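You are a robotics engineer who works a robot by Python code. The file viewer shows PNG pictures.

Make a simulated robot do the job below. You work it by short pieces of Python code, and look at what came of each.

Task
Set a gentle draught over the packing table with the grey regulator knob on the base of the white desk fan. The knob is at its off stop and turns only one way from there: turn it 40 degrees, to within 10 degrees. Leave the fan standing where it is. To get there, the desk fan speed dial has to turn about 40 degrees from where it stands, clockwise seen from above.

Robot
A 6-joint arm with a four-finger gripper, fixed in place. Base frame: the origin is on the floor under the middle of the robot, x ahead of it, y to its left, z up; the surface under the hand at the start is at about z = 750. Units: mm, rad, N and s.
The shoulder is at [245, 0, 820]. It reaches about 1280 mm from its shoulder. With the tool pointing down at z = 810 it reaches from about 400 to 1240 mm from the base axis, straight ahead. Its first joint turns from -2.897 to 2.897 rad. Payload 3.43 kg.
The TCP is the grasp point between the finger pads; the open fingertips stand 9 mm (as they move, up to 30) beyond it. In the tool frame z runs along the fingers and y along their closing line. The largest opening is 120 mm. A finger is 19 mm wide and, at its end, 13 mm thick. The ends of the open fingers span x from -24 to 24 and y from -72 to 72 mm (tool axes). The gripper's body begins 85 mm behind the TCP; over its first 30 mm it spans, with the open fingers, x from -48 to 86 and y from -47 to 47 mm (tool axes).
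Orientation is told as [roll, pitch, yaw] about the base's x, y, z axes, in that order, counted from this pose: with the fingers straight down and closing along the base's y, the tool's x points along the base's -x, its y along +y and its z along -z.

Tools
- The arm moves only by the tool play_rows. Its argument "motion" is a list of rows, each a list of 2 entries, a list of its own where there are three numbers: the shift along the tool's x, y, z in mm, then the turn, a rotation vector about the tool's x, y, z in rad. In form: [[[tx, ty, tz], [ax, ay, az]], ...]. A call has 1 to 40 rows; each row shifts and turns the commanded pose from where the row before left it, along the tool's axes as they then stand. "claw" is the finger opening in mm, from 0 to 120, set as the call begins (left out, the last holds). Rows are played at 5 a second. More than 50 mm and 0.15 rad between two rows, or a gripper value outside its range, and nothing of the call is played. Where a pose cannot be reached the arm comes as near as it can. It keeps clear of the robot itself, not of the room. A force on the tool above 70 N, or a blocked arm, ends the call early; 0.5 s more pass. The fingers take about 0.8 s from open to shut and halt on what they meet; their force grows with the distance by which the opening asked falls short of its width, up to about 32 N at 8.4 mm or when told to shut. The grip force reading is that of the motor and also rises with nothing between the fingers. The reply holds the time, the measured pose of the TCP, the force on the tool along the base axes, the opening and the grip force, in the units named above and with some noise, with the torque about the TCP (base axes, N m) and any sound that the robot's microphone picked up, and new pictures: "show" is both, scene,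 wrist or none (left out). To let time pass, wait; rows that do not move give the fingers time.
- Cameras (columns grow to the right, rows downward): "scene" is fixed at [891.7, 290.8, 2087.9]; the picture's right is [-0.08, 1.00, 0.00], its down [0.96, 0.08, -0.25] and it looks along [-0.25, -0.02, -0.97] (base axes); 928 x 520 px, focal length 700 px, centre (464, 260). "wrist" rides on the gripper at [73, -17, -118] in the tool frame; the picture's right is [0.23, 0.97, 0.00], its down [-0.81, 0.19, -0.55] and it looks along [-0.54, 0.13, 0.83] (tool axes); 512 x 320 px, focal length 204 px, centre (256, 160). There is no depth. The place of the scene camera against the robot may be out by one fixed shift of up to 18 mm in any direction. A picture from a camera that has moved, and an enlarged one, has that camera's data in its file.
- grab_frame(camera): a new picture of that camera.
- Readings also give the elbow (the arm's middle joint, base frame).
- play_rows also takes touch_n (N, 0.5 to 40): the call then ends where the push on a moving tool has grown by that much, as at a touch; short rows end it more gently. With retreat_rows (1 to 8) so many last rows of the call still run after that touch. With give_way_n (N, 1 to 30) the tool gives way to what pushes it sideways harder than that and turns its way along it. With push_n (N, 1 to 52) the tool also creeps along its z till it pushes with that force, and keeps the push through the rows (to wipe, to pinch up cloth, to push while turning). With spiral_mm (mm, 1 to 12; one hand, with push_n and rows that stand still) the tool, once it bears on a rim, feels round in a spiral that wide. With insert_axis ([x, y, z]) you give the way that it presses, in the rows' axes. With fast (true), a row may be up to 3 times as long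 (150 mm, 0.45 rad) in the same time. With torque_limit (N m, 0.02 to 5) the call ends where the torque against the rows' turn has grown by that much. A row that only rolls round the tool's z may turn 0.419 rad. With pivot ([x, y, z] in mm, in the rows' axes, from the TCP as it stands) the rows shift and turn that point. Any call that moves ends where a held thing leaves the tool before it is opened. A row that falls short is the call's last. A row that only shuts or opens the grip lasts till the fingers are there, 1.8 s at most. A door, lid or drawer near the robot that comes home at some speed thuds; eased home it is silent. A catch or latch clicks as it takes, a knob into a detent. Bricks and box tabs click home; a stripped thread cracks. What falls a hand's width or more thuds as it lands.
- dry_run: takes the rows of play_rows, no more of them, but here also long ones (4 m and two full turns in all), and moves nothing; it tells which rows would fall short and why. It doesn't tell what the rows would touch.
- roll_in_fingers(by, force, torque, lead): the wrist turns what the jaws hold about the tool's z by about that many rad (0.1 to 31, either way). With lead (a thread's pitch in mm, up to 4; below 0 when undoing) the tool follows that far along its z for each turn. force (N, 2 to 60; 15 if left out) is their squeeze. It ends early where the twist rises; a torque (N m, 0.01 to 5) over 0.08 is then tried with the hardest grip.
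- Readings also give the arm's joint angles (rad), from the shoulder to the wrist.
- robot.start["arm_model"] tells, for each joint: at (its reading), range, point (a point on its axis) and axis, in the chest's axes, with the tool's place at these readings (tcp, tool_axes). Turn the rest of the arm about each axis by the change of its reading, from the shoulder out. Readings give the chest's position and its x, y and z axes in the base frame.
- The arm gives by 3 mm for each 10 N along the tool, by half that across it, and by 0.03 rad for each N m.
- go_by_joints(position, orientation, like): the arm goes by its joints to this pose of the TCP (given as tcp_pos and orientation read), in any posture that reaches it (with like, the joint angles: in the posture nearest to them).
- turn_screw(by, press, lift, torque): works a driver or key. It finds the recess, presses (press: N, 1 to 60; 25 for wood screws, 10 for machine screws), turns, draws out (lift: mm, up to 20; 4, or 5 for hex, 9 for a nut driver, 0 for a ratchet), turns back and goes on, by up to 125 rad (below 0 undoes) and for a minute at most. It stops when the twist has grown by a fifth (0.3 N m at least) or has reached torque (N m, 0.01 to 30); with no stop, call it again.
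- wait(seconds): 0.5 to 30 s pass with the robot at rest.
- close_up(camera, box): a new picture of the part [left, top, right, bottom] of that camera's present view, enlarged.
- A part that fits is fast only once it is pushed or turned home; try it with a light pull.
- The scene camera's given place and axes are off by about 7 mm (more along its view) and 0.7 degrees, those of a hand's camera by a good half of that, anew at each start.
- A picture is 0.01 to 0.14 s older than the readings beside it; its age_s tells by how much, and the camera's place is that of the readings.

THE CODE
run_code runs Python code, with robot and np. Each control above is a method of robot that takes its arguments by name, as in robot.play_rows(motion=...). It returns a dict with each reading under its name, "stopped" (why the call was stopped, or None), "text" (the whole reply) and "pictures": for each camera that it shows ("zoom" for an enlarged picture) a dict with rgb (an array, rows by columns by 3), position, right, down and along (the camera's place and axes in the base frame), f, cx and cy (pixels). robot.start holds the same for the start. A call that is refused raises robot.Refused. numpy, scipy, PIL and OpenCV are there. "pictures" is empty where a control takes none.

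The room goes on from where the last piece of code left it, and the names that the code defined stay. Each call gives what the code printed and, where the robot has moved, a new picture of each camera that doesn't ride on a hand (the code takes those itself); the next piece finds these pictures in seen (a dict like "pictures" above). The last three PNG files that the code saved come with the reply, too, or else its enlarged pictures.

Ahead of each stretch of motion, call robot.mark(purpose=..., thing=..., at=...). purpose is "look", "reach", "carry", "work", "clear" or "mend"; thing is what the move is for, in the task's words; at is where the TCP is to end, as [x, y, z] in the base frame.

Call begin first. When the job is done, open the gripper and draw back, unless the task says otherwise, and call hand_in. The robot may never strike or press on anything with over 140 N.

Request:
begin()

```text
The code runs in /workdir/runs/start0.
t: 0.0
tcp_pos: [304.1, 338.0, 1141.9]
orientation: [0.003, 0.003, 0.001]
contact_force: [-0.5, -0.5, -0.5]
torque: [0.02, 0.02, -0.01]
width: 119.6
gripper_force: 0.0
joint angles: [-1.45, -0.389, 0.0, 1.325, -0.012, 1.567, 1.45]
elbow: [221.6, -186.6, 1282.6]
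chest position: [255.2, 0.0, 817.8]
chest axes: [[0.9999, -0.0002, -0.0132], [0.0002, 1.0, 0.0], [0.0132, 0.0, 0.9999]]
at 0 s; pictures: scene
```

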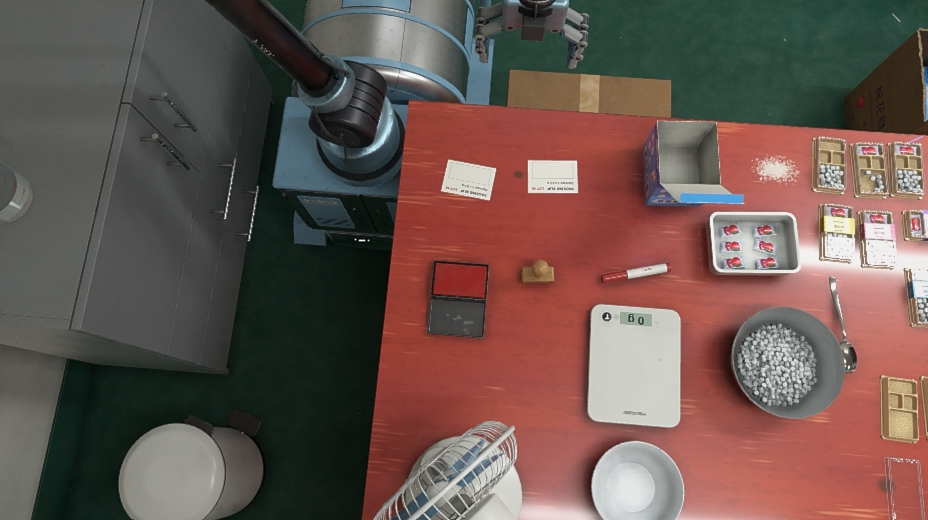

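```python
from PIL import Image
print({k:v for k,v in robot.start.items() if k not in('pictures',)})
r=robot.close_up(camera='scene',box=[350,400,560,520])
Image.fromarray(r['pictures']['zoom']['rgb']).save('z.png')
print({k:v for k,v in r['pictures']['zoom'].items() if k!='rgb'})
r=robot.grab_frame(camera='wrist')
w0=r['pictures']['wrist']
Image.fromarray(w0['rgb']).resize((1024,640),Image.LANCZOS).save('w.png')
print({k:v for k,v in w0.items() if k!='rgb'})
```

```text
{'stopped': None, 'text': 't: 0.0\ntcp_pos: [304.1, 338.0, 1141.9]\norientation: [0.003, 0.003, 0.001]\ncontact_force: [-0.5, -0.5, -0.5]\ntorque: [0.02, 0.02, -0.01]\nwidth: 119.6\ngripper_force: 0.0\njoint angles: [-1.45, -0.389, 0.0, 1.325, -0.012, 1.567, 1.45]\nelbow: [221.6, -186.6, 1282.6]\nchest position: [255.2, 0.0, 817.8]\nchest axes: [[0.9999, -0.0002, -0.0132], [0.0002, 1.0, 0.0], [0.0132, 0.0, 0.9999]]', 't': 0.0, 'tcp_pos': [304.1, 338.0, 1141.9], 'orientation': [0.003, 0.003, 0.001], 'contact_force': [-0.5, -0.5, -0.5], 'torque': [0.02, 0.02, -0.01], 'width': 119.6, 'gripper_force': 0.0, 'joint angles': [-1.45, -0.389, 0.0, 1.325, -0.012, 1.567, 1.45], 'elbow': [221.6, -186.6, 1282.6], 'chest position': [255.2, 0.0, 817.8], 'chest axes': [[0.9999, -0.0002, -0.0132], [0.0002, 1.0, 0.0], [0.0132, 0.0, 0.9999]], 'arm_model': {'at': [-1.45019, -0.38834, 0.0, 1.32436, -0.01187, 1.56696, 1.45037], 'range': [[-2.86234, 2.86234], [-0.90757, 1.46608], [0.0, 0.0], [0.48869, 2.9147], [-2.86234, 2.86234], [-2.00713, 2.00713], [-3.00197, 3.00197]], 'point': [[-8.7, 0.0, -156.6], [-10.9, 0.0, 3.4], [-19.5, -56.2, 141.6], [-39.6, -187.3, 464.2], [10.5, 238.0, 572.6], [22.5, 337.3, 572.7], [24.2, 337.5, 507.8]], 'axis': [[0.0132, 0.0, -0.9999], [0.0, 0.0, 0.0], [0.0, 0.0, 0.0], [0.0, 0.0, 0.0], [0.1203,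 0.9927, 0.0016], [-0.9924, 0.1203, -0.025], [0.0254, 0.0025, -0.9997]], 'slides': [False, False, False, False, False, False, False], 'tcp': [28.7, 337.9, 329.8], 'tool_axes': [[-0.9997, 0.0002, -0.0254], [0.0001, 1.0, 0.0025], [0.0254, 0.0025, -0.9997]]}}
{'position': array([ 891.7,  290.8, 2087.9]), 'right': array([-0.084 ,  0.9965,  0.    ]), 'down': array([ 0.9641,  0.0812, -0.2527]), 'along': array([-0.2518, -0.0212, -0.9675]), 'f': 3032.1, 'cx': 503.0, 'cy': -606.7, 'age_s': 0.067}
{'position': array([ 232. ,  320.2, 1259.8]), 'right': array([-0.2295,  0.9733,  0.0022]), 'down': array([0.8112, 0.19  , 0.553 ]), 'along': array([ 0.5378,  0.1287, -0.8332]), 'f': 203.8, 'cx': 256.0, 'cy': 160.0, 'age_s': 0.097}
at 0 s; pictures: z.png, w.png
```

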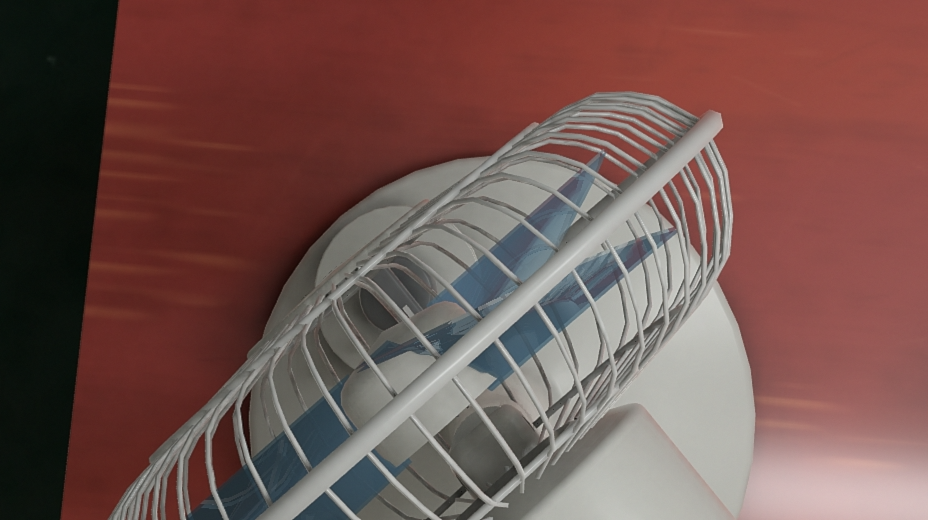

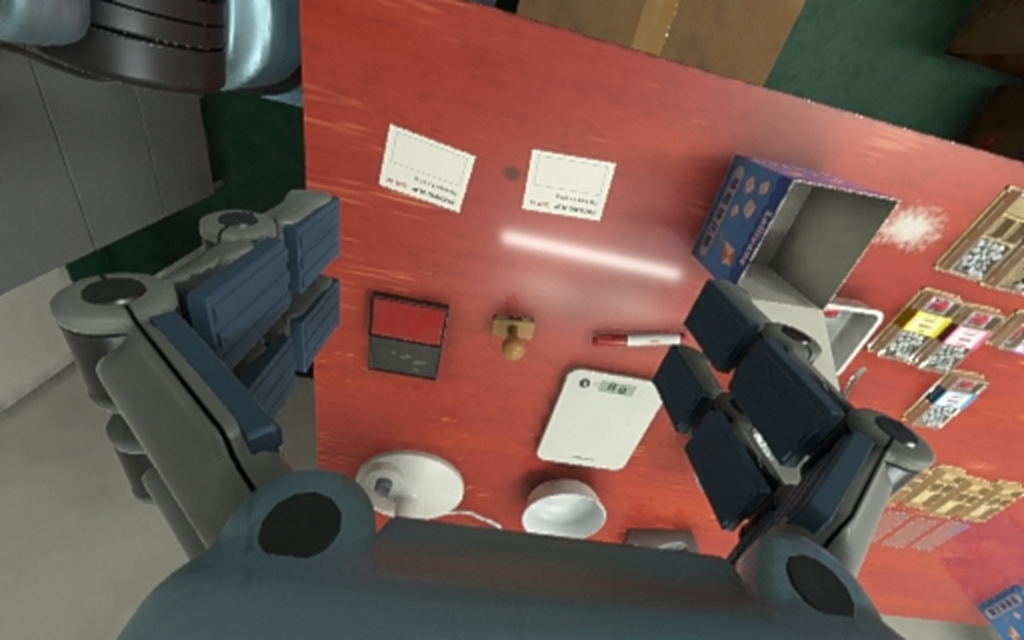

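```python
r=robot.close_up(camera='wrist',box=[165,212,255,268])
wz0=r['pictures']['zoom']
Image.fromarray(wz0['rgb']).save('wz.png')
print({k:v for k,v in wz0.items() if k!='rgb'},wz0['rgb'].shape)
r=robot.close_up(camera='scene',box=[400,425,500,495])
sz0=r['pictures']['zoom']
Image.fromarray(sz0['rgb']).save('sz.png')
print({k:v for k,v in sz0.items() if k!='rgb'},sz0['rgb'].shape)
s0=robot.start['pictures']['scene']
```

```text
{'position': array([ 232. ,  320.2, 1259.8]), 'right': array([-0.2295,  0.9733,  0.0022]), 'down': array([0.8112, 0.19  , 0.553 ]), 'along': array([ 0.5378,  0.1287, -0.8332]), 'f': 1159.5, 'cx': 517.7, 'cy': -295.1, 'age_s': 0.097} (320, 512, 3)
{'position': array([ 891.7,  290.8, 2087.9]), 'right': array([-0.084 ,  0.9965,  0.    ]), 'down': array([ 0.9641,  0.0812, -0.2527]), 'along': array([-0.2518, -0.0212, -0.9675]), 'f': 5197.8, 'cx': 568.0, 'cy': -1225.7, 'age_s': 0.067} (520, 928, 3)
at 0 s; pictures: wz.png, sz.png
```

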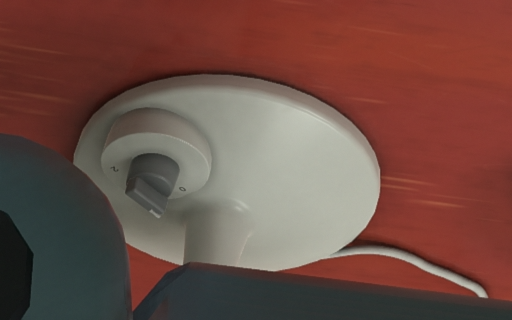

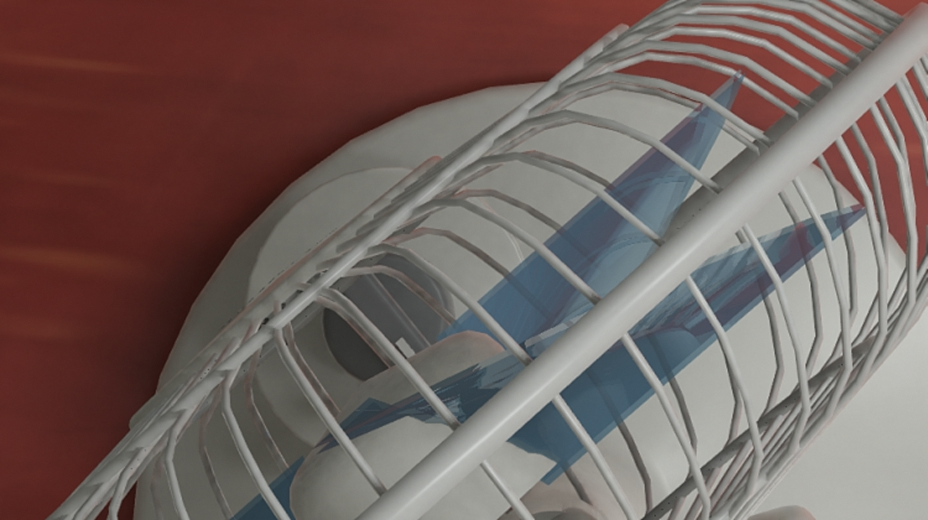

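```python
def ray(p,u,v):
    d=p['along']+p['right']*(u-p['cx'])/p['f']+p['down']*(v-p['cy'])/p['f']
    return np.array(p['position'],float),d/np.linalg.norm(d)
def tri(*rs):
    A=np.zeros((3,3));b=np.zeros(3)
    for o,d in rs:
        M=np.eye(3)-np.outer(d,d);A+=M;b+=M@o
    x=np.linalg.solve(A,b)
    return x,[np.linalg.norm(np.cross(x-o,d)) for o,d in rs]
def onz(p,u,v,z):
    o,d=ray(p,u,v);return o+d*(z-o[2])/d[2]
def proj(p,X):
    d=np.asarray(X,float)-p['position'];z=d@p['along']
    return np.stack([p['cx']+p['f']*(d@p['right'])/z,p['cy']+p['f']*(d@p['down'])/z],-1)
np.set_printoptions(precision=2,suppress=True)
print(tri(ray(sz0,403,347),ray(wz0,156,213)))
# table feats
for a,b in [((447,160),(390,125)),((496,168),(475,156)),((490,200),(459,212)),((528,160),(532,150)),((578,193),(600,220)),((428,335),(368,370)),((484,338),(436,378))]:
    print(tri(ray(s0,*a),ray(w0,b[0]/2,b[1]/2)))
r=robot.close_up(camera='wrist',box=[176,226,216,256])
wz1=r['pictures']['zoom']
Image.fromarray(wz1['rgb']).resize((wz1['rgb'].shape[1]*2,wz1['rgb'].shape[0]*2),Image.LANCZOS).save('wz.png')
print({k:v for k,v in wz1.items() if k!='rgb'},wz1['rgb'].shape)
for uv in [(75,160),(215,73),(381,190),(290,267)]:
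    print(onz(wz0,*uv,760))
```

```text
(array([943.09, 254.62, 823.88]), [np.float64(1.9625364498478834), np.float64(1.9625364498478135)])
(array([334.05, 205.81, 750.29]), [np.float64(3.237901884680562), np.float64(3.237901884680566)])
(array([344.18, 306.6 , 751.02]), [np.float64(3.8081885957704054), np.float64(3.8081885957704444)])
(array([414.79, 299.29, 752.74]), [np.float64(4.0397410853936515), np.float64(4.039741085393527)])
(array([321.86, 370.61, 751.18]), [np.float64(3.9184455092571273), np.float64(3.9184455092572663)])
(array([384.38, 477.47, 748.11]), [np.float64(2.825293275580596), np.float64(2.825293275580384)])
(array([698.7 , 200.8 , 762.55]), [np.float64(5.094105257373596), np.float64(5.0941052573735695)])
(array([695.42, 307.85, 757.46]), [np.float64(4.784865873404129), np.float64(4.784865873404309)])
{'position': array([ 232. ,  320.2, 1259.8]), 'right': array([-0.23,  0.97,  0.  ]), 'down': array([0.81, 0.19, 0.55]), 'along': array([ 0.54,  0.13, -0.83]), 'f': 2174.0, 'cx': 896.0, 'cy': -704.0, 'age_s': 0.097} (320, 512, 3)
[996.55 183.84 760.  ]
[881.41 270.79 760.  ]
[982.6  397.77 760.  ]
[1094.64  346.42  760.  ]
at 0 s; pictures: wz.png
```

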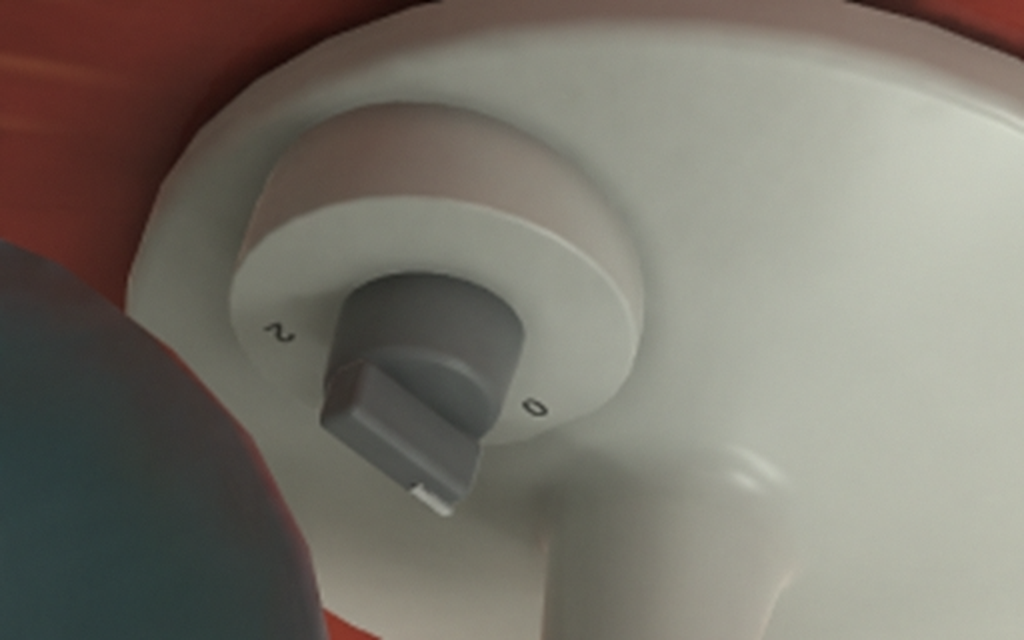

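```python
from scipy.spatial.transform import Rotation as Rot
z1=dict(s0);z1.update(f=3032.1,cx=503.0,cy=-606.7)
a=onz(wz1,337/2,412/2,824);b=onz(wz1,447/2,513/2,824)
print('bar',a,b,(a+b)/2,np.degrees(np.arctan2(*(b-a)[1::-1])),np.linalg.norm(b-a))
for z in (785,790,795):
    P=np.array([onz(wz1,u/2,v/2,z) for u,v in [(231,300),(260,243),(330,203),(410,196),(500,211),(580,254),(630,310),(636,350),(600,405),(520,442)]])
    A=np.c_[2*P[:,:2],np.ones(len(P))];s=np.linalg.lstsq(A,(P[:,:2]**2).sum(1),rcond=None)[0]
    c=s[:2];print(z,c,np.sqrt(s[2]+c@c),[np.degrees(np.arctan2(*(onz(wz1,u/2,v/2,z)[:2]-c)[::-1])) for u,v in [(535,408),(279,333)]])
for z in (1000,1050,1100,1150):
    print(z,'ring end',onz(z1,715,118,z),'hub',onz(z1,410,400,z),'front',onz(z1,535,125,z),onz(z1,250,355,z))
R0=np.diag([-1.,1,-1])
def Rof(o): return Rot.from_euler('xyz',o).as_matrix()@R0
def Rt(az,tilt): return Rot.from_euler('xyz',[0,-np.radians(90-tilt),np.radians(az)]).as_matrix()@R0
print(Rt(38,32))
def rows_from(poses):
    out=[]
    for (p,R),(q,S) in zip(poses[:-1],poses[1:]):
        out.append([(R.T@(q-p)).tolist(),Rot.from_matrix(R.T@S).as_rotvec().tolist()])
    return out
def path(p,R,q,S,n,ease=True,via=None):
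    rv=Rot.from_matrix(R.T@S).as_rotvec();out=[]
    for i in range(n+1):
        s=i/n
        if ease: s=0.5*s+0.5*(3*s*s-2*s**3)
        x=p+(q-p)*s if via is None else (1-s)**2*p+2*s*(1-s)*via+s*s*q
        out.append((x,R@Rot.from_rotvec(rv*s).as_matrix()))
    return out
p0=np.array(robot.start['tcp_pos']);Rs=Rof(robot.start['orientation'])
S=Rt(36,35);K=np.array([933,247,820.])
q=K-S[:,2]*170
print(q)
rows=rows_from(path(p0,Rs,q,S,18))
print(robot.dry_run(motion=rows)['text'])
```

```text
bar [922.2  235.23 824.  ] [946.95 254.83 824.  ] [934.57 245.03 824.  ] 38.39314555701591 31.566642393240695
785 [953.54 243.14] 35.74629967064424 [np.float64(42.474481716469356), np.float64(-71.38132952463818)]
790 [945.94 243.95] 35.36986433292871 [np.float64(42.47448171645996), np.float64(-71.38132952463602)]
795 [938.35 244.76] 34.99342899518571 [np.float64(42.474481716436216), np.float64(-71.38132952462975)]
1000 ring end [ 862.87  362.64 1000.  ] hub [ 965.03  265.13 1000.  ] front [ 870.51  300.23 1000.  ] [ 955.04  209.19 1000.  ]
1050 ring end [ 864.19  359.34 1050.  ] hub [ 961.66  266.31 1050.  ] front [ 871.48  299.79 1050.  ] [ 952.13  212.94 1050.  ]
1100 ring end [ 865.52  356.04 1100.  ] hub [ 958.29  267.49 1100.  ] front [ 872.46  299.36 1100.  ] [ 949.22  216.69 1100.  ]
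1150 ring end [ 866.84  352.74 1150.  ] hub [ 954.92  268.67 1150.  ] front [ 873.43  298.93 1150.  ] [ 946.31  220.44 1150.  ]
[[-0.42 -0.62  0.67]
 [-0.33  0.79  0.52]
 [-0.85  0.   -0.53]]
[820.34 165.15 917.51]
every row is in reach
at 0 s; pictures: scene
```

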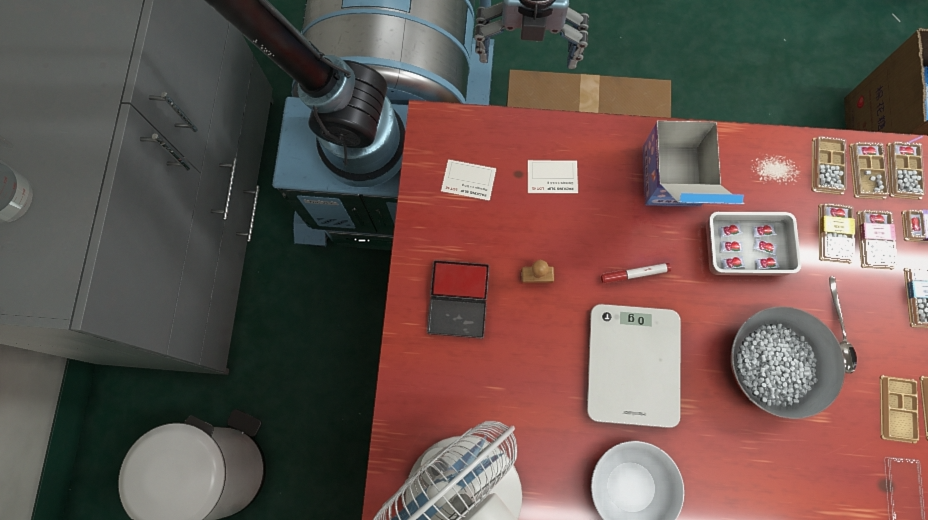

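```python
from scipy.optimize import least_squares
am=robot.start['arm_model']
at=np.array(am['at']);pts=np.array(am['point']);ax=np.array(am['axis'],float)
Cp=np.array(robot.start['chest position']);CR=np.array(robot.start['chest axes']).T
h=np.cross(ax[0],ax[4]);h/=np.linalg.norm(h);print(h)
ax[1]=-h;ax[3]=h
def fk(qj):
    R=np.eye(3);t=np.zeros(3);J=[]
    for i in range(7):
        J.append(Cp+CR@(R@pts[i]+t))
        if i==2: continue
        Ri=Rot.from_rotvec(ax[i]/np.linalg.norm(ax[i])*(qj[i]-at[i])).as_matrix()
        t=t+R@(pts[i]-Ri@pts[i]);R=R@Ri
    return Cp+CR@(R@np.array(am['tcp'])+t),CR@R@np.array(am['tool_axes']).T,np.array(J)
print(fk(at)[:2])
def ik(p,R,q0):
    def f(x):
        a,b,_=fk(np.insert(x,2,0));return np.r_[(a-p)/300,Rot.from_matrix(R.T@b).as_rotvec()]
    s=least_squares(f,np.delete(q0,2));return np.insert(s.x,2,0),s.cost
for tilt in (18,25,32):
    print('tilt',tilt)
    qj=np.array([-0.1,0.1,0,1,1,-0.6,-1])
    for az,d,up in [(40,150,30),(40,15,0),(30,15,0),(20,15,0),(10,15,0),(0,15,0),(0,150,50)]:
        S=Rt(az,tilt);p=np.array([935,245,838.+up])-S[:,2]*d
        qj,c=ik(p,S,qj);print(az,d,p,qj,round(c,6),fk(qj)[2][[3,5]].ravel())
```

```text
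[ 0.99 -0.12  0.01]
(array([ 288.32,  337.89, 1147.19]), array([[-1.  ,  0.  ,  0.01],
       [ 0.  ,  1.  ,  0.  ],
       [-0.01,  0.  , -1.  ]]))
tilt 18
40 150 [825.72 153.3  914.35] [-0.01 -0.05  0.    0.81  2.1   0.77 -2.51] 0.0 [ 221.81   -0.26 1319.06  648.69    4.8   989.52]
40 15 [924.07 235.83 842.64] [-0.17  0.27  0.    0.99  2.4   0.78 -2.74] 0.0 [ 374.06   22.52 1301.89  747.06   87.32  917.8 ]
30 15 [922.65 237.87 842.64] [-0.25  0.24  0.    0.95  2.74  0.72 -2.92] 0.0 [ 359.15   29.36 1305.3   722.54  122.34  917.79]
20 15 [921.59 240.12 842.64] [-0.34  0.23  0.    0.94  3.12  0.69 -3.13] 0.0 [ 351.6    37.54 1306.46  704.47  161.09  917.78]
10 15 [920.95 242.52 842.64] [-0.42  0.24  0.    0.95  3.51  0.71 -3.35] 0.0 [ 351.65   48.35 1305.49  693.4   202.39  917.77]
0 15 [920.73 245.   842.64] [-0.5   0.26  0.    0.98  3.85  0.78 -3.53] 0.0 [ 358.37   62.71 1302.3   689.66  244.99  917.76]
0 150 [792.34 245.   934.35] [-0.66 -0.08  0.    0.82  4.19  0.73 -3.82] 0.0 [ 211.24  -25.66 1317.81  561.27  244.98 1009.46]
tilt 25
40 150 [830.86 157.62 931.39] [-0.04 -0.08  0.    0.88  1.89  0.62 -2.27] 0.0 [ 203.89   -1.55 1317.92  662.16   16.12 1034.16]
40 15 [924.59 236.26 844.34] [-0.18  0.24  0.    1.02  2.27  0.63 -2.61] 0.0 [ 359.72   21.35 1305.58  755.9    94.75  947.1 ]
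30 15 [923.23 238.2  844.34] [-0.26  0.21  0.    0.99  2.66  0.54 -2.83] 0.0 [ 345.37   26.5  1308.52  732.54  128.12  947.1 ]
20 15 [922.23 240.35 844.34] [-0.34  0.2   0.    0.98  3.12  0.5  -3.13] 0.0 [ 338.43   32.95 1309.52  715.32  165.04  947.09]
10 15 [921.61 242.64 844.34] [-0.42  0.21  0.    0.99  3.59  0.53 -3.43] 0.0 [ 339.09   42.04 1308.69  704.77  204.39  947.07]
0 15 [921.41 245.   844.34] [-0.49  0.23  0.    1.02  3.98  0.62 -3.65] 0.0 [ 346.45   54.73 1305.94  701.21  244.98  947.06]
0 150 [799.05 245.   951.39] [-0.63 -0.11  0.    0.89  4.43  0.59 -4.08] 0.0 [ 198.7   -33.5  1316.34  578.85  244.98 1054.09]
tilt 32
40 150 [837.55 163.23 947.49] [-0.07 -0.09  0.    0.96  1.58  0.52 -1.95] 0.0 [ 198.51   -3.24 1317.44  679.7    30.86 1076.31]
40 15 [925.26 236.82 845.95] [-0.2   0.22  0.    1.07  2.07  0.48 -2.41] 0.0 [ 351.22   21.32 1307.53  767.42  104.43  974.78]
30 15 [923.98 238.64 845.95] [-0.26  0.2   0.    1.04  2.49  0.37 -2.67] 0.0 [ 337.84   25.28 1310.09  745.56  135.65  974.78]
20 15 [923.05 240.65 845.95] [-0.34  0.19  0.    1.02  3.11  0.32 -3.12] 0.0 [ 331.53   30.57 1310.95  729.45  170.19  974.76]
10 15 [922.47 242.79 845.95] [-0.41  0.19  0.    1.03  3.74  0.36 -3.58] 0.0 [ 332.46   38.36 1310.23  719.57  207.    974.74]
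0 15 [922.28 245.   845.95] [-0.48  0.22  0.    1.06  4.18  0.47 -3.86] 0.0 [ 339.83   49.55 1307.84  716.24  244.98  974.73]
0 150 [807.79 245.   967.49] [-0.6  -0.12  0.    0.97  4.76  0.5  -4.42] 0.0 [ 195.58  -33.5  1316.04  601.73  244.99 1096.24]
at 0 s; pictures: none, as the robot has not moved
```

```python
S=Rt(40,22);pS=np.array([935,245,852.])-S[:,2]*150
qS,c=ik(pS,S,np.array([-0.04,-0.08,0,0.88,-1.2,-0.65,0.8]));print(pS,qS,c)
for s in np.linspace(0,1,11):
    a,b,J=fk(at+(qS-at)*s);print(round(s,1),a,b[:,2],J[3],J[5])
print(Rot.from_matrix(S@R0.T).as_euler('xyz'))
```

```text
[828.46 155.6  908.19] [-0.03 -0.05  0.    0.83 -1.11 -0.7   0.7 ] 4.430478488271526e-20
0.0 [ 288.32  337.89 1147.19] [ 0.01  0.   -1.  ] [ 221.69 -187.29 1282.48] [ 285.32  337.3  1390.15]
0.1 [ 375.79  377.41 1113.23] [ 0.15  0.11 -0.98] [ 199.49 -166.8  1288.67] [ 338.77  350.35 1351.84]
0.2 [ 468.98  396.42 1085.45] [ 0.3   0.19 -0.93] [ 182.64 -143.91 1294.32] [ 395.24  351.37 1312.54]
0.3 [ 560.19  396.61 1062.55] [ 0.45  0.23 -0.86] [ 171.34 -119.77 1299.41] [ 451.88  340.02 1272.56]
0.4 [ 643.38  381.23 1042.56] [ 0.57  0.27 -0.78] [ 165.58  -95.48 1303.94] [ 505.9   316.67 1232.21]
0.5 [ 714.31  354.18 1023.32] [ 0.66  0.3  -0.69] [ 165.12  -72.14 1307.91] [ 554.67  282.26 1191.79]
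0.6 [ 770.33  319.17 1003.05] [ 0.72  0.33 -0.61] [ 169.55  -50.76 1311.3 ] [ 595.89  238.3  1151.61]
0.7 [809.99 279.43 980.73] [ 0.75  0.38 -0.54] [ 178.26  -32.24 1314.11] [ 627.7   186.77 1111.97]
0.8 [832.69 237.57 956.47] [ 0.76  0.44 -0.48] [ 190.48  -17.34 1316.34] [ 648.72  129.98 1073.16]
0.9 [838.56 195.73 931.54] [ 0.74  0.52 -0.43] [ 205.33   -6.65 1317.99] [ 658.16   70.46 1035.47]
1.0 [828.46 155.6  908.19] [ 0.71  0.6  -0.37] [ 221.82   -0.59 1319.06] [655.84  10.82 999.17]
[ 0.   -1.19  0.7 ]
at 0 s; pictures: none, as the robot has not moved
```

```python
nrm=np.array([.73,.68,0]);cf=np.array([910,258,0])
def clear(a,b):
    P=np.array([[x,y,z] for x,y,z in [(24,72,15),(-24,72,15),(24,-72,15),(-24,-72,15),(86,47,-85),(-48,47,-85),(86,-47,-85),(-48,-47,-85)]])
    W=a+np.array([16,0,-8])+P@b.T
    return -((W-cf)@nrm).max(),W[:,2].min()
S=Rt(35,24);pS=np.array([765,130,925.])
qS,c=ik(pS-np.array([12,0,-12]),S,np.array([-0.04,-0.08,0,0.88,-1.2,-0.65,0.8]));print(pS,qS,c)
for s in np.linspace(0,1,11):
    a,b,J=fk(at+(qS-at)*s);print(round(s,1),a,b[:,2],np.array(clear(a,b)))
oS=Rot.from_matrix(S@R0.T).as_euler('xyz');print(oS)
```

```text
[765. 130. 925.] [-0.01 -0.29  0.    0.71 -1.23 -0.58  0.9 ] 1.1642687155774487e-27
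0.0 [ 288.32  337.89 1147.19] [ 0.01  0.   -1.  ] [ 321.17 1123.72]
0.1 [ 376.17  364.57 1115.98] [ 0.16  0.11 -0.98] [ 235.   1080.89]
0.2 [ 466.45  371.62 1092.25] [ 0.33  0.18 -0.93] [ 163.73 1047.88]
0.3 [ 551.8   361.5  1074.38] [ 0.48  0.21 -0.85] [ 110.08 1023.78]
0.4 [ 626.71  338.17 1060.  ] [ 0.61  0.24 -0.76] [  74.39 1006.49]
0.5 [ 687.71  306.08 1046.43] [ 0.7   0.26 -0.67] [ 55.58 993.13]
0.6 [ 732.96  269.28 1031.22] [ 0.76  0.28 -0.58] [ 51.96 980.58]
0.7 [ 761.84  231.08 1012.65] [ 0.8   0.32 -0.51] [ 61.83 966.13]
0.8 [774.38 193.95 990.1 ] [ 0.8   0.38 -0.46] [ 83.63 941.5 ]
0.9 [771.12 159.76 964.26] [ 0.79  0.45 -0.43] [115.87 913.64]
1.0 [753. 130. 937.] [ 0.75  0.52 -0.41] [156.83 885.01]
[ 0.   -1.15  0.61]
at 0 s; pictures: none, as the robot has not moved
```

```python
robot.mark(purpose='reach',thing='grey regulator knob of the desk fan',at=pS.tolist())
r=robot.go_by_joints(position=pS.tolist(),orientation=oS.tolist(),like=qS.tolist())
print(r['text'])
def save(p,name,k=2,flip=False):
    im=Image.fromarray(p['rgb']);im=im.resize((im.width*k,im.height*k),Image.LANCZOS)
    im.save(name)
w1=robot.grab_frame(camera='wrist')['pictures']['wrist'];save(w1,'w.png')
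print({k:v for k,v in w1.items() if k!='rgb'})
u,v=proj(w1,[935,245,810]);print(u,v)
wz2=robot.close_up(camera='wrist',box=[int(u-48),int(v-30),int(u+48),int(v+30)])['pictures']['zoom'];save(wz2,'wz.png')
```

```text
t: 6.8
tcp_pos: [764.8, 131.4, 924.4]
orientation: [0.007, -1.149, 0.605]
contact_force: [0.9, -0.3, 0.2]
torque: [0.01, 0.0, 0.0]
width: 119.6
gripper_force: 0.2
joint angles: [-0.01, -0.253, 0.0, 2.229, -2.232, -0.71, 2.098]
elbow: [118.5, 0.9, 1301.5]
chest position: [255.2, 0.0, 817.8]
chest axes: [[0.9999, -0.0001, -0.0132], [0.0001, 1.0, 0.0], [0.0132, 0.0, 0.9999]]
{'position': array([664.1,  38.9, 906.5]), 'right': array([-0.63,  0.74, -0.21]), 'down': array([-0.25,  0.06,  0.97]), 'along': array([0.73, 0.67, 0.15]), 'f': 203.8, 'cx': 256.0, 'cy': 160.0, 'age_s': 0.093}
256.89078792359896 65.40249991789132
at 7 s; pictures: scene, w.png, wz.png
```

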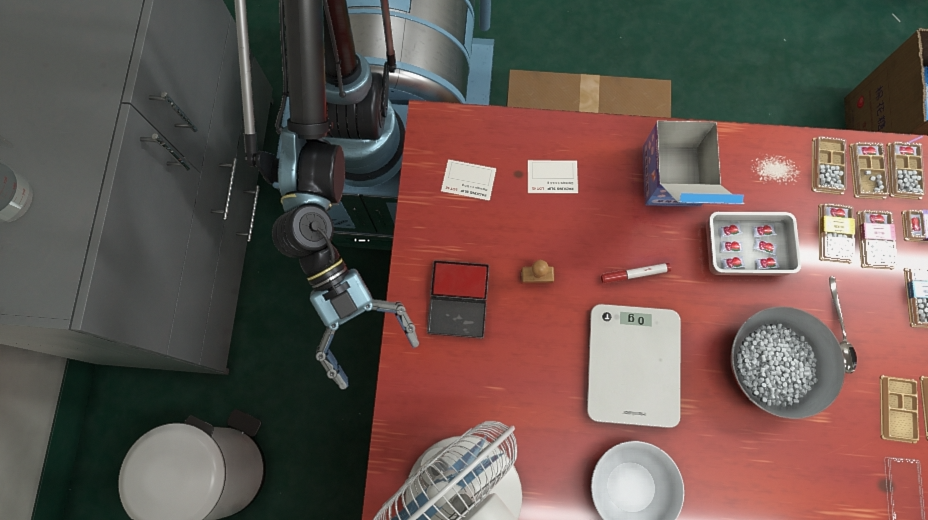

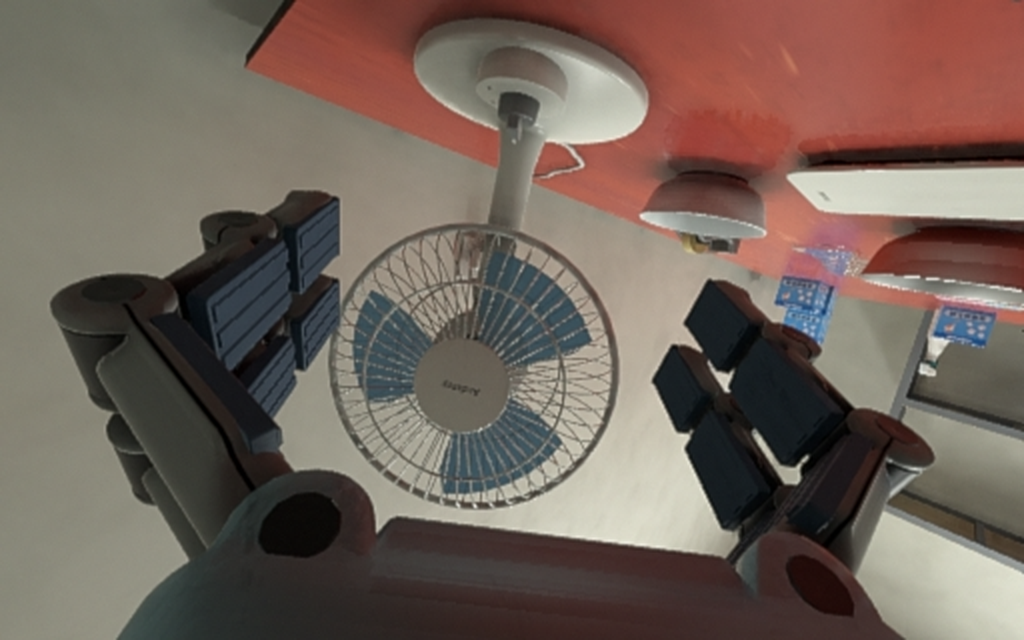

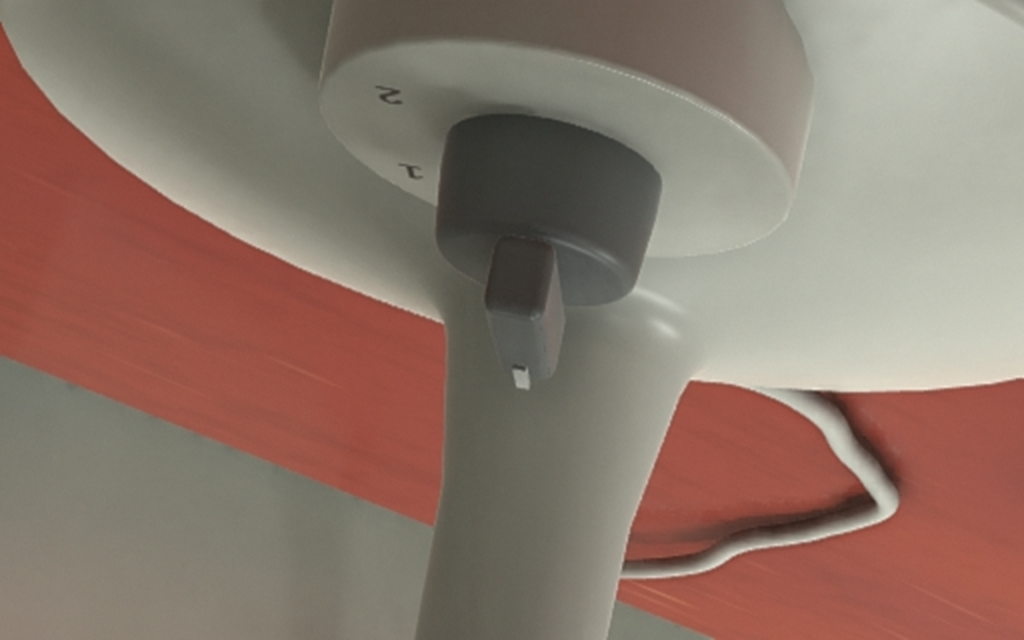

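```python
for n,a,b in [('mark',(521,378),(432,499)),('far',(523,389),(449,513)),('near',(513,312),(333,414)),('2',(388,96),(279,333))]:
    print(n,tri(ray(wz2,a[0]/2,a[1]/2),ray(wz1,b[0]/2,b[1]/2)))
print('mark scene',tri(ray(wz2,521/2,378/2),ray(sz0,403,347)))
def circ(p,uv,z,k=2):
    P=np.array([onz(p,u/k,v/k,z) for u,v in uv])
    A=np.c_[2*P[:,:2],np.ones(len(P))];s=np.linalg.lstsq(A,(P[:,:2]**2).sum(1),rcond=None)[0]
    c=s[:2];return c,np.sqrt(s[2]+c@c)
for z in (792,795,798,801):
    c,rr=circ(wz2,[(319,95),(345,58),(400,41),(470,39),(550,52),(640,78),(720,118),(780,165),(794,198),(775,232),(720,252),(670,257),(420,195),(360,155)],z)
    c1,r1=circ(wz1,[(231,300),(260,243),(330,203),(410,196),(500,211),(580,254),(630,310),(636,350),(600,405),(520,442)],z)
    print(z,c,rr,c1,r1,[np.degrees(np.arctan2(*(onz(wz2,u/2,v/2,z)[:2]-c)[::-1])) for u,v in [(410,171),(388,96)]])
def onplane(p,u,v,x0,n):
    o,d=ray(p,u,v);return o+d*((x0-o)@n)/(d@n)
print('cage front centre',onplane(w1,461/2,385/2,cf,nrm))
ring=np.array([950,260,0])
for uv in [(500,225),(445,505),(330,355),(619,375)]: print(onplane(w1,uv[0]/2,uv[1]/2,ring,nrm))
print('inner ring',onplane(w1,490/2,281/2,cf+nrm*5,nrm))
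r=robot.close_up(camera='scene',box=[290,260,450,400]);szh=r['pictures']['zoom'];save(szh,'sz.png',1)
print(proj(szh,[764.8,131.4,924.4]))
```

```text
mark (array([946.26, 252.79, 817.5 ]), [np.float64(4.2353339229903), np.float64(4.235333922990243)])
far (array([949.24, 255.91, 817.84]), [np.float64(4.18339835427373), np.float64(4.1833983542737725)])
near (array([927.8 , 234.85, 815.93]), [np.float64(4.3725644356149225), np.float64(4.3725644356151925)])
2 (array([946.04, 219.48, 790.44]), [np.float64(4.564178110662004), np.float64(4.564178110661789)])
mark scene (array([944.35, 255.43, 813.65]), [np.float64(1.1024466257084313), np.float64(1.1024466257085275)])
792 [922.39 235.76] 33.62470869724151 [942.91 244.27] 35.21929019782831 [np.float64(-10.679331853604259), np.float64(-69.23472624454821)]
795 [915.62 230.6 ] 32.74371196281968 [938.35 244.76] 34.99342899518571 [np.float64(-10.679331853621251), np.float64(-69.23472624454263)]
798 [908.86 225.44] 31.862715228394535 [933.79 245.25] 34.76756779255288 [np.float64(-10.679331853635146), np.float64(-69.23472624454497)]
801 [902.09 220.29] 30.981718493965783 [929.23 245.73] 34.541706589928324 [np.float64(-10.679331853646172), np.float64(-69.23472624455064)]
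cage front centre [ 928.59  238.04 1019.3 ]
[949.04 261.03 881.71]
[ 948.12  262.01 1150.66]
[1037.77  165.78 1028.38]
[859.18 357.5  989.2 ]
inner ring [928.04 245.96 929.09]
[481.4  355.31]
at 7 s; pictures: sz.png
```

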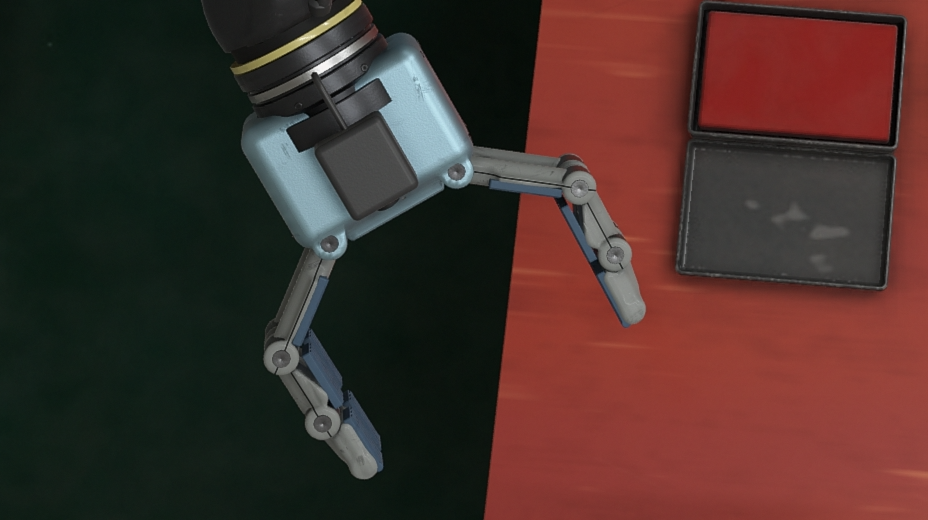

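```python
fl=robot.close_up(camera='wrist',box=[70,90,230,190])['pictures']['zoom']
fr=robot.close_up(camera='wrist',box=[290,130,450,230])['pictures']['zoom']
p1=np.array([764.8,131.4,924.4]);R1=Rof([0.007,-1.149,0.605])
from PIL import ImageDraw
def overlay(p,name,P,k=2,gam=0.6):
    a=(255*(p['rgb']/255.)**gam).astype(np.uint8)
    im=Image.fromarray(a);im=im.resize((im.width*k,im.height*k),Image.LANCZOS);d=ImageDraw.Draw(im)
    if len(P):
        for u,v in proj(p,P)*k: d.ellipse([u-1.5,v-1.5,u+1.5,v+1.5],fill=(255,255,0))
    im.save(name)
T=np.array([[x,y,9] for x in(24,5,-5,-24) for y in(-59.8,59.8)])
overlay(fl,'fl.png',p1+T@R1.T);overlay(fr,'fr.png',p1+T@R1.T)
print(R1.T@(w1['position']-p1),R1.T@w1['right'],R1.T@w1['along'])
```

```text
[  71.78  -17.99 -116.37] [0.23 0.97 0.  ] [-0.54  0.13  0.83]
at 7 s; pictures: fl.png, fr.png
```

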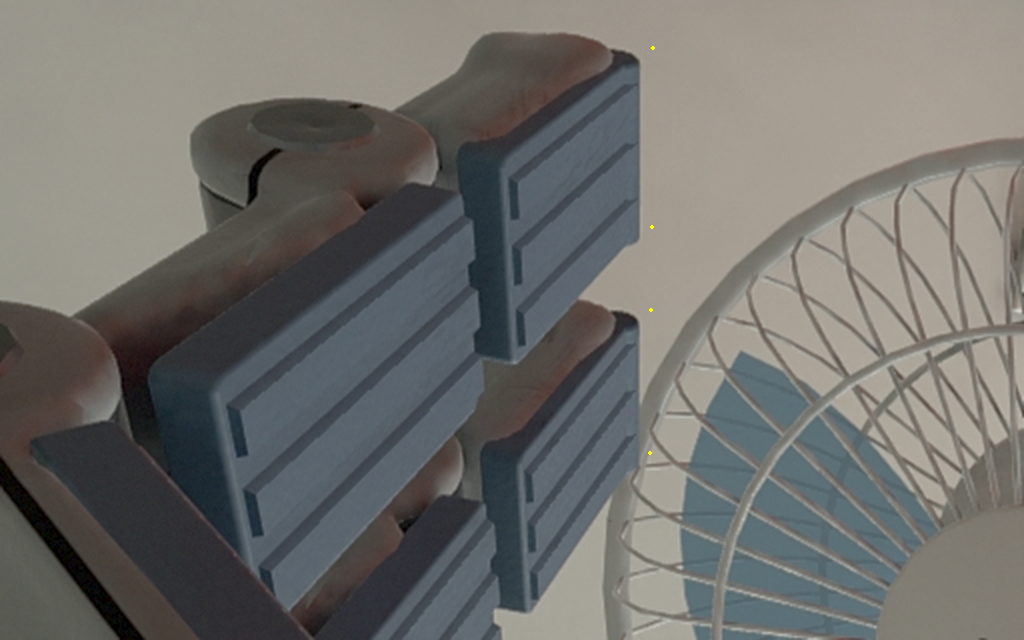

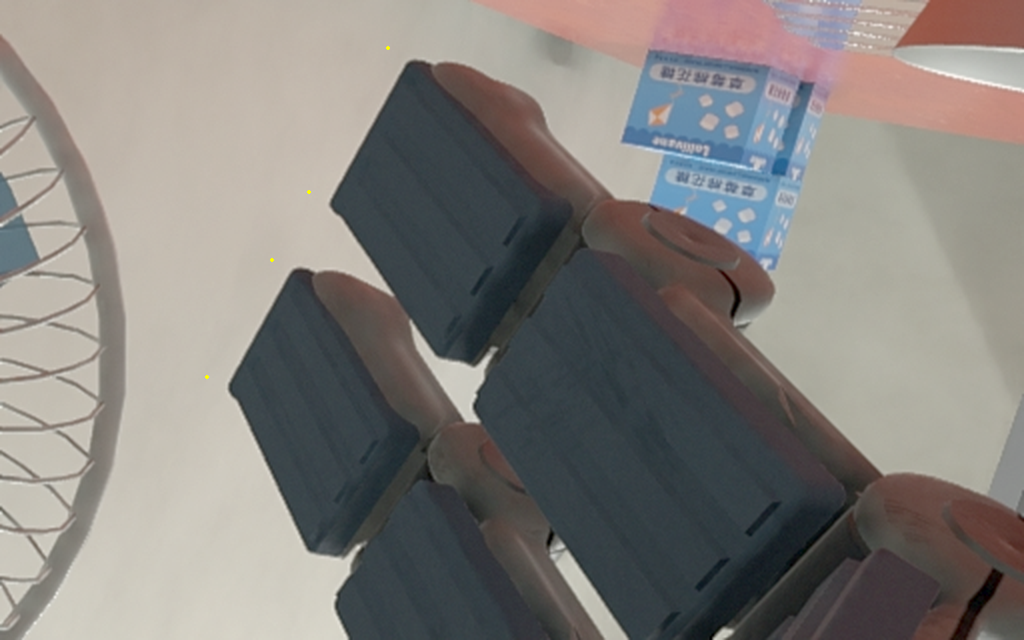

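```python
camR=np.array([Rs.T@w0['right'],Rs.T@w0['down'],Rs.T@w0['along']]).T; camP=Rs.T@(w0['position']-p0)
print(camP,camR.T)
def cor(p,e):
    C=np.array([p['right'],p['down'],p['along']]).T
    C2=C@Rot.from_rotvec(e[3:6]).as_matrix()
    o=dict(p);o.update(position=p['position']+C@e[:3],right=C2[:,0],down=C2[:,1],along=C2[:,2]);return o
def intool(p):
    o=dict(p);o.update(position=np.array([72.6,-17.3,-117.8]),right=camR[:,0],down=camR[:,1],along=camR[:,2]);return o
obs={'mark':[(wz2,'w',521/2,378/2),(wz1,'w',432/2,499/2),(sz0,'s',403,347)],
     'far':[(wz2,'w',523/2,389/2),(wz1,'w',449/2,513/2)],
     'near':[(wz2,'w',513/2,312/2),(wz1,'w',333/2,414/2)],
     '2':[(wz2,'w',388/2,96/2),(wz1,'w',279/2,333/2)]}
for i,(a,b) in enumerate([((447,160),(390,125)),((496,168),(475,156)),((490,200),(459,212)),((528,160),(532,150)),((578,193),(600,220))]):
    obs['t%d'%i]=[(s0,'s',*a),(w0,'w',b[0]/2,b[1]/2)]
fobs=[(fl,24,-1,641,58),(fl,5,-1,641,240),(fl,-5,-1,640,319),(fl,-24,-1,639,468),(fr,24,1,408,60),(fr,5,1,329,205),(fr,-5,1,293,269),(fr,-24,1,227,388)]
def ba(obs,fobs):
    names=list(obs)
    X0=np.array([tri(*[ray(p,u,v) for p,_,u,v in obs[n]])[0] for n in names])
    def f(x):
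        ew,es,fz,fw=x[:6],x[6:12],x[12],x[13];X=x[14:].reshape(-1,3)
        res=list(ew[:3]/2.5)+list(ew[3:]/0.005)+list(es[:3]/9)+list(es[3:]/0.009)+[(fz-9)/1.5,(fw-60.5)/0.8]
        for n,P in zip(names,X):
            for p,k,u,v in obs[n]:
                res+=list((proj(cor(p,ew if k=='w' else es),P)-[u,v])/np.hypot(0.7,p['f']*0.002))
            if n[0]=='t': res.append((P[2]-750.5)/3)
        for p,xx,sg,u,v in fobs:
            res+=list((proj(cor(intool(p),ew),[xx,sg*fw,fz])-[u/2,v/2])/2)
        return np.array(res)
    s=least_squares(f,np.r_[np.zeros(12),9,60.5,X0.ravel()],x_scale='jac')
    print('cost',s.cost,'ew',s.x[:3],s.x[3:6]*1000,'es',s.x[6:9],s.x[9:12]*1000,s.x[12:14])
    for n,P in zip(names,s.x[14:].reshape(-1,3)): print(n,P)
    return s.x[:6],s.x[6:12]
ew,es=ba(obs,fobs)
bossuv=[(319,95),(345,58),(400,41),(470,39),(550,52),(640,78),(720,118),(780,165),(794,198),(775,232),(720,252),(670,257),(420,195),(360,155)]
for z in (786,788,790,792,794):
    print(z,circ(cor(wz2,ew),bossuv,z),circ(cor(wz1,ew),[(231,300),(260,243),(330,203),(410,196),(500,211),(580,254),(630,310),(636,350),(600,405),(520,442)],z))
```

```text
[  72.47  -17.37 -117.74] [[ 0.23  0.97  0.  ]
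 [-0.81  0.19 -0.55]
 [-0.54  0.13  0.83]]
cost 6.027458850565564 ew [-1.96 -0.97  3.1 ] [9.62 2.81 4.64] es [-2.14 -1.42 -0.95] [ 2.49 -3.61 -0.57] [ 9.21 61.  ]
mark [940.42 249.72 812.53]
far [943.71 253.01 812.74]
near [922.38 232.16 811.1 ]
2 [939.86 217.02 785.89]
t0 [328.69 202.34 749.7 ]
t1 [339.14 302.36 750.41]
t2 [409.49 294.88 750.47]
t3 [317.28 366.03 750.85]
t4 [379.36 472.06 750.35]
786 (array([930.31, 240.67]), np.float64(33.95110195183044)) (array([932.21, 242.88]), np.float64(34.68989452999799))
788 (array([925.95, 237.33]), np.float64(33.387264723433425)) (array([929.24, 243.2 ]), np.float64(34.542489865805216))
790 (array([921.59, 233.99]), np.float64(32.823427495042196)) (array([926.27, 243.52]), np.float64(34.395085201610144))
792 (array([917.23, 230.65]), np.float64(32.259590266633595)) (array([923.3 , 243.84]), np.float64(34.24768053741785))
794 (array([912.87, 227.31]), np.float64(31.695753038245257)) (array([920.33, 244.16]), np.float64(34.10027587323007))
at 7 s; pictures: none, as the robot has not moved
```

```python
def ringp(c,r,z,n=36): 
    a=np.linspace(0,2*np.pi,n,endpoint=False);return np.c_[c[0]+r*np.cos(a),c[1]+r*np.sin(a),np.full(n,z)]
def barp(c,az,L,W,z):
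    d=np.array([np.cos(np.radians(az)),np.sin(np.radians(az))]);n=np.array([-d[1],d[0]])
    return np.array([[*(np.array(c[:2])+d*l+n*w),z] for l in np.linspace(-L,L,7) for w in(-W,W)])
kc=np.array([931.4,241.5])
overlay(cor(wz2,ew),'o.png',np.r_[ringp(kc,34.1,785.5),ringp(kc,15.5,785.5),ringp(kc,14.5,802),barp(kc,43,14.5,4,811.5)])
tilt=25
def grasp(az,c=kc,zc=803.):
    S=Rt(az,tilt);return np.array([c[0],c[1],zc])-S@np.array([14.5,0,18]),S
pg,Sg=grasp(70);print(pg,'lowest tip corner',pg+Sg@[24,0,30],'cam low',pg+Sg@[86,0,-85])
pp=pg-Sg[:,2]*55+[0,0,4]
P=path(p1,R1,pp,Sg,10,via=pp-Sg[:,2]*60+[-20,0,0])+path(pp,Sg,pg,Sg,4)[1:]+[grasp(a) for a in np.linspace(70,26,12)[1:]]
for a,b in P: print(a,np.array(clear(a-[16,0,-8],b)))
print(robot.dry_run(motion=rows_from(P))['text'])
```

```text
[927.92 231.93 823.75] lowest tip corner [933.75 247.95 789.32] cam low [889.14 125.39 781.73]
[764.8 131.4 924.4] [158.94 880.6 ]
[778.27 131.93 918.34] [151.4  874.66]
[795.88 133.31 910.32] [141.35 866.8 ]
[815.67 135.96 901.12] [126.98 857.79]
[835.88 140.2  891.47] [104.25 848.37]
[855.05 146.12 882.02] [ 81.04 839.14]
[872.1  153.52 873.27] [ 58.57 830.61]
[886.37 161.95 865.59] [ 37.9  823.12]
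[897.54 170.67 859.23] [ 19.93 816.94]
[905.64 178.75 854.33] [  5.47 812.2 ]
[910.87 185.09 850.99] [ -4.79 808.97]
[914.33 194.6  845.46] [-13.79 803.44]
[919.39 208.51 837.37] [-26.94 795.35]
[924.45 222.41 829.28] [-40.09 787.26]
[927.92 231.93 823.75] [-49.09 781.73]
[927.26 232.2  823.75] [-44.95 781.73]
[926.62 232.51 823.75] [-40.61 781.73]
[926.   232.86 823.75] [-36.09 781.73]
[925.41 233.26 823.75] [-31.42 781.73]
[924.85 233.7  823.75] [-26.61 781.73]
[924.32 234.17 823.75] [-21.7  781.73]
[923.83 234.68 823.75] [-19.13 781.73]
[923.37 235.23 823.75] [-24.09 781.73]
[922.96 235.8  823.75] [-28.96 781.73]
[922.58 236.41 823.75] [-33.7  781.73]
[922.25 237.03 823.75] [-38.3  781.73]
every row is in reach
at 7 s; pictures: scene, o.png
```

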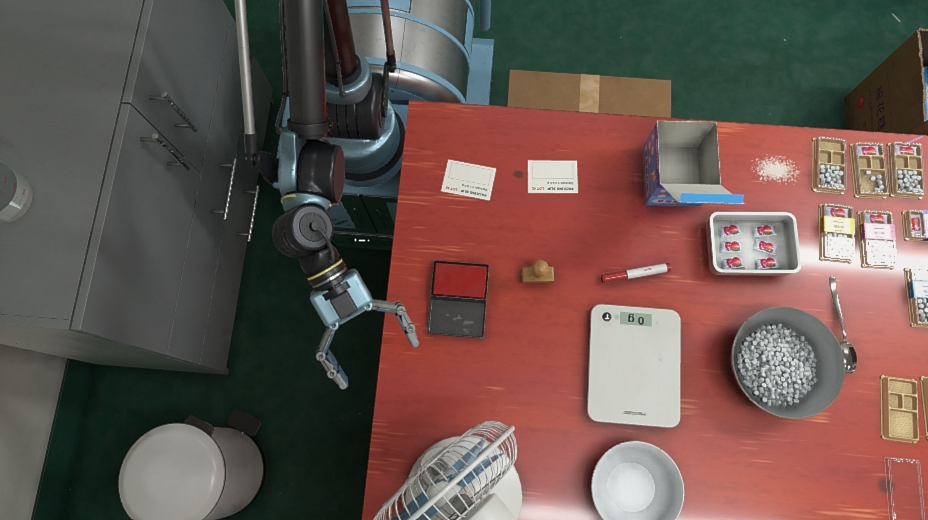

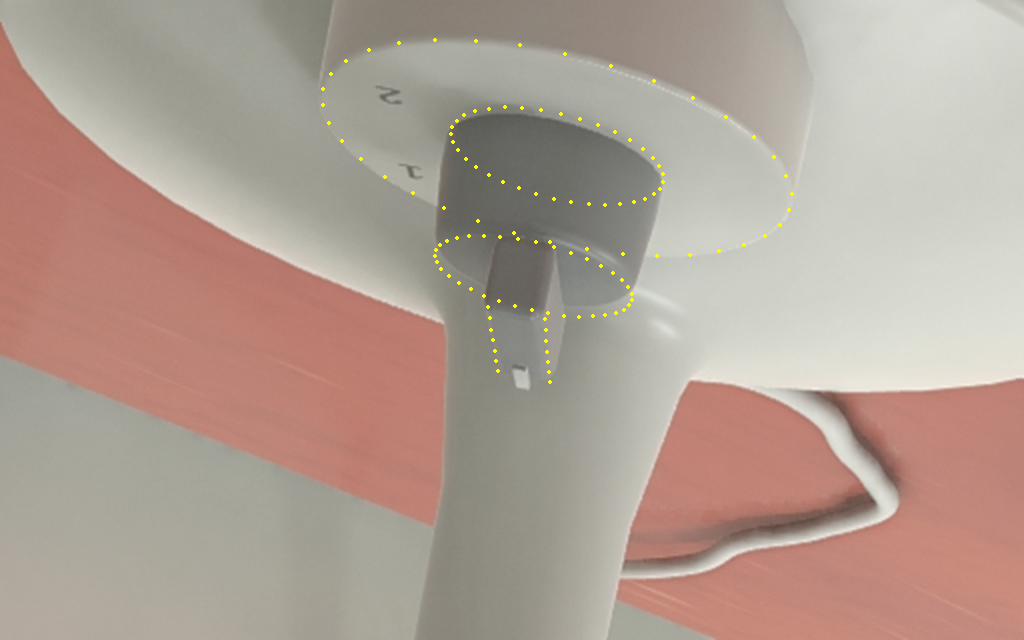

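```python
pc,Rc=pS.copy(),Rt(35,24)   # commanded pose
robot.mark(purpose='reach',thing='grey regulator knob of the desk fan',at=pp.tolist())
r=robot.play_rows(motion=rows_from(path(pc,Rc,pp,Sg,10,via=pp-Sg[:,2]*60+[-20,0,0])),claw=56)
pc,Rc=pp.copy(),Sg.copy()
print(r['text'],pc,Rot.from_matrix(Rc@R0.T).as_euler('xyz'))
p2=np.array(r['tcp_pos']);R2=Rof(r['orientation'])
w2=robot.grab_frame(camera='wrist')['pictures']['wrist'];overlay(w2,'w.png',[],gam=0.8)
u,v=proj(cor(w2,ew),[*kc,800]);print(u,v)
wz3=robot.close_up(camera='wrist',box=[int(u-56),int(v-35),int(u+56),int(v+35)])['pictures']['zoom']
def model(kc,zb,az): return np.r_[ringp(kc,34.1,zb),ringp(kc,15.8,zb+1),ringp(kc,15,zb+15.5),barp(kc,az,14.5,4,zb+26.3)]
overlay(cor(wz3,ew),'o.png',model(kc,785.5,43))
fz=robot.close_up(camera='wrist',box=[176,90,352,200])['pictures']['zoom']
T=np.array([[x,y,28] for x in(24,5,-5,-24) for y in(-29,29)])
overlay(cor(intool(fz),ew),'f.png',T)
```

```text
t: 9.2
tcp_pos: [910.9, 187.0, 850.4]
orientation: [0.001, -1.136, 1.217]
contact_force: [-0.5, 0.5, 0.7]
torque: [0.01, -0.03, 0.03]
width: 56.1
gripper_force: 0.0
joint angles: [0.037, 0.358, 0.0, 2.388, -2.021, -1.279, 1.696]
elbow: [418.2, -5.6, 1288.0]
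joints allow a turn about the tool's z of: [1.222, -4.712]
chest position: [255.3, 0.0, 817.7]
chest axes: [[0.9999, -0.0001, -0.0134], [0.0001, 1.0, 0.0], [0.0134, 0.0, 0.9999]] [910.87 185.09 850.99] [ 0.   -1.13  1.22]
263.52826833414844 96.59737286375469
at 9 s; pictures: scene, w.png, o.png, f.png
```

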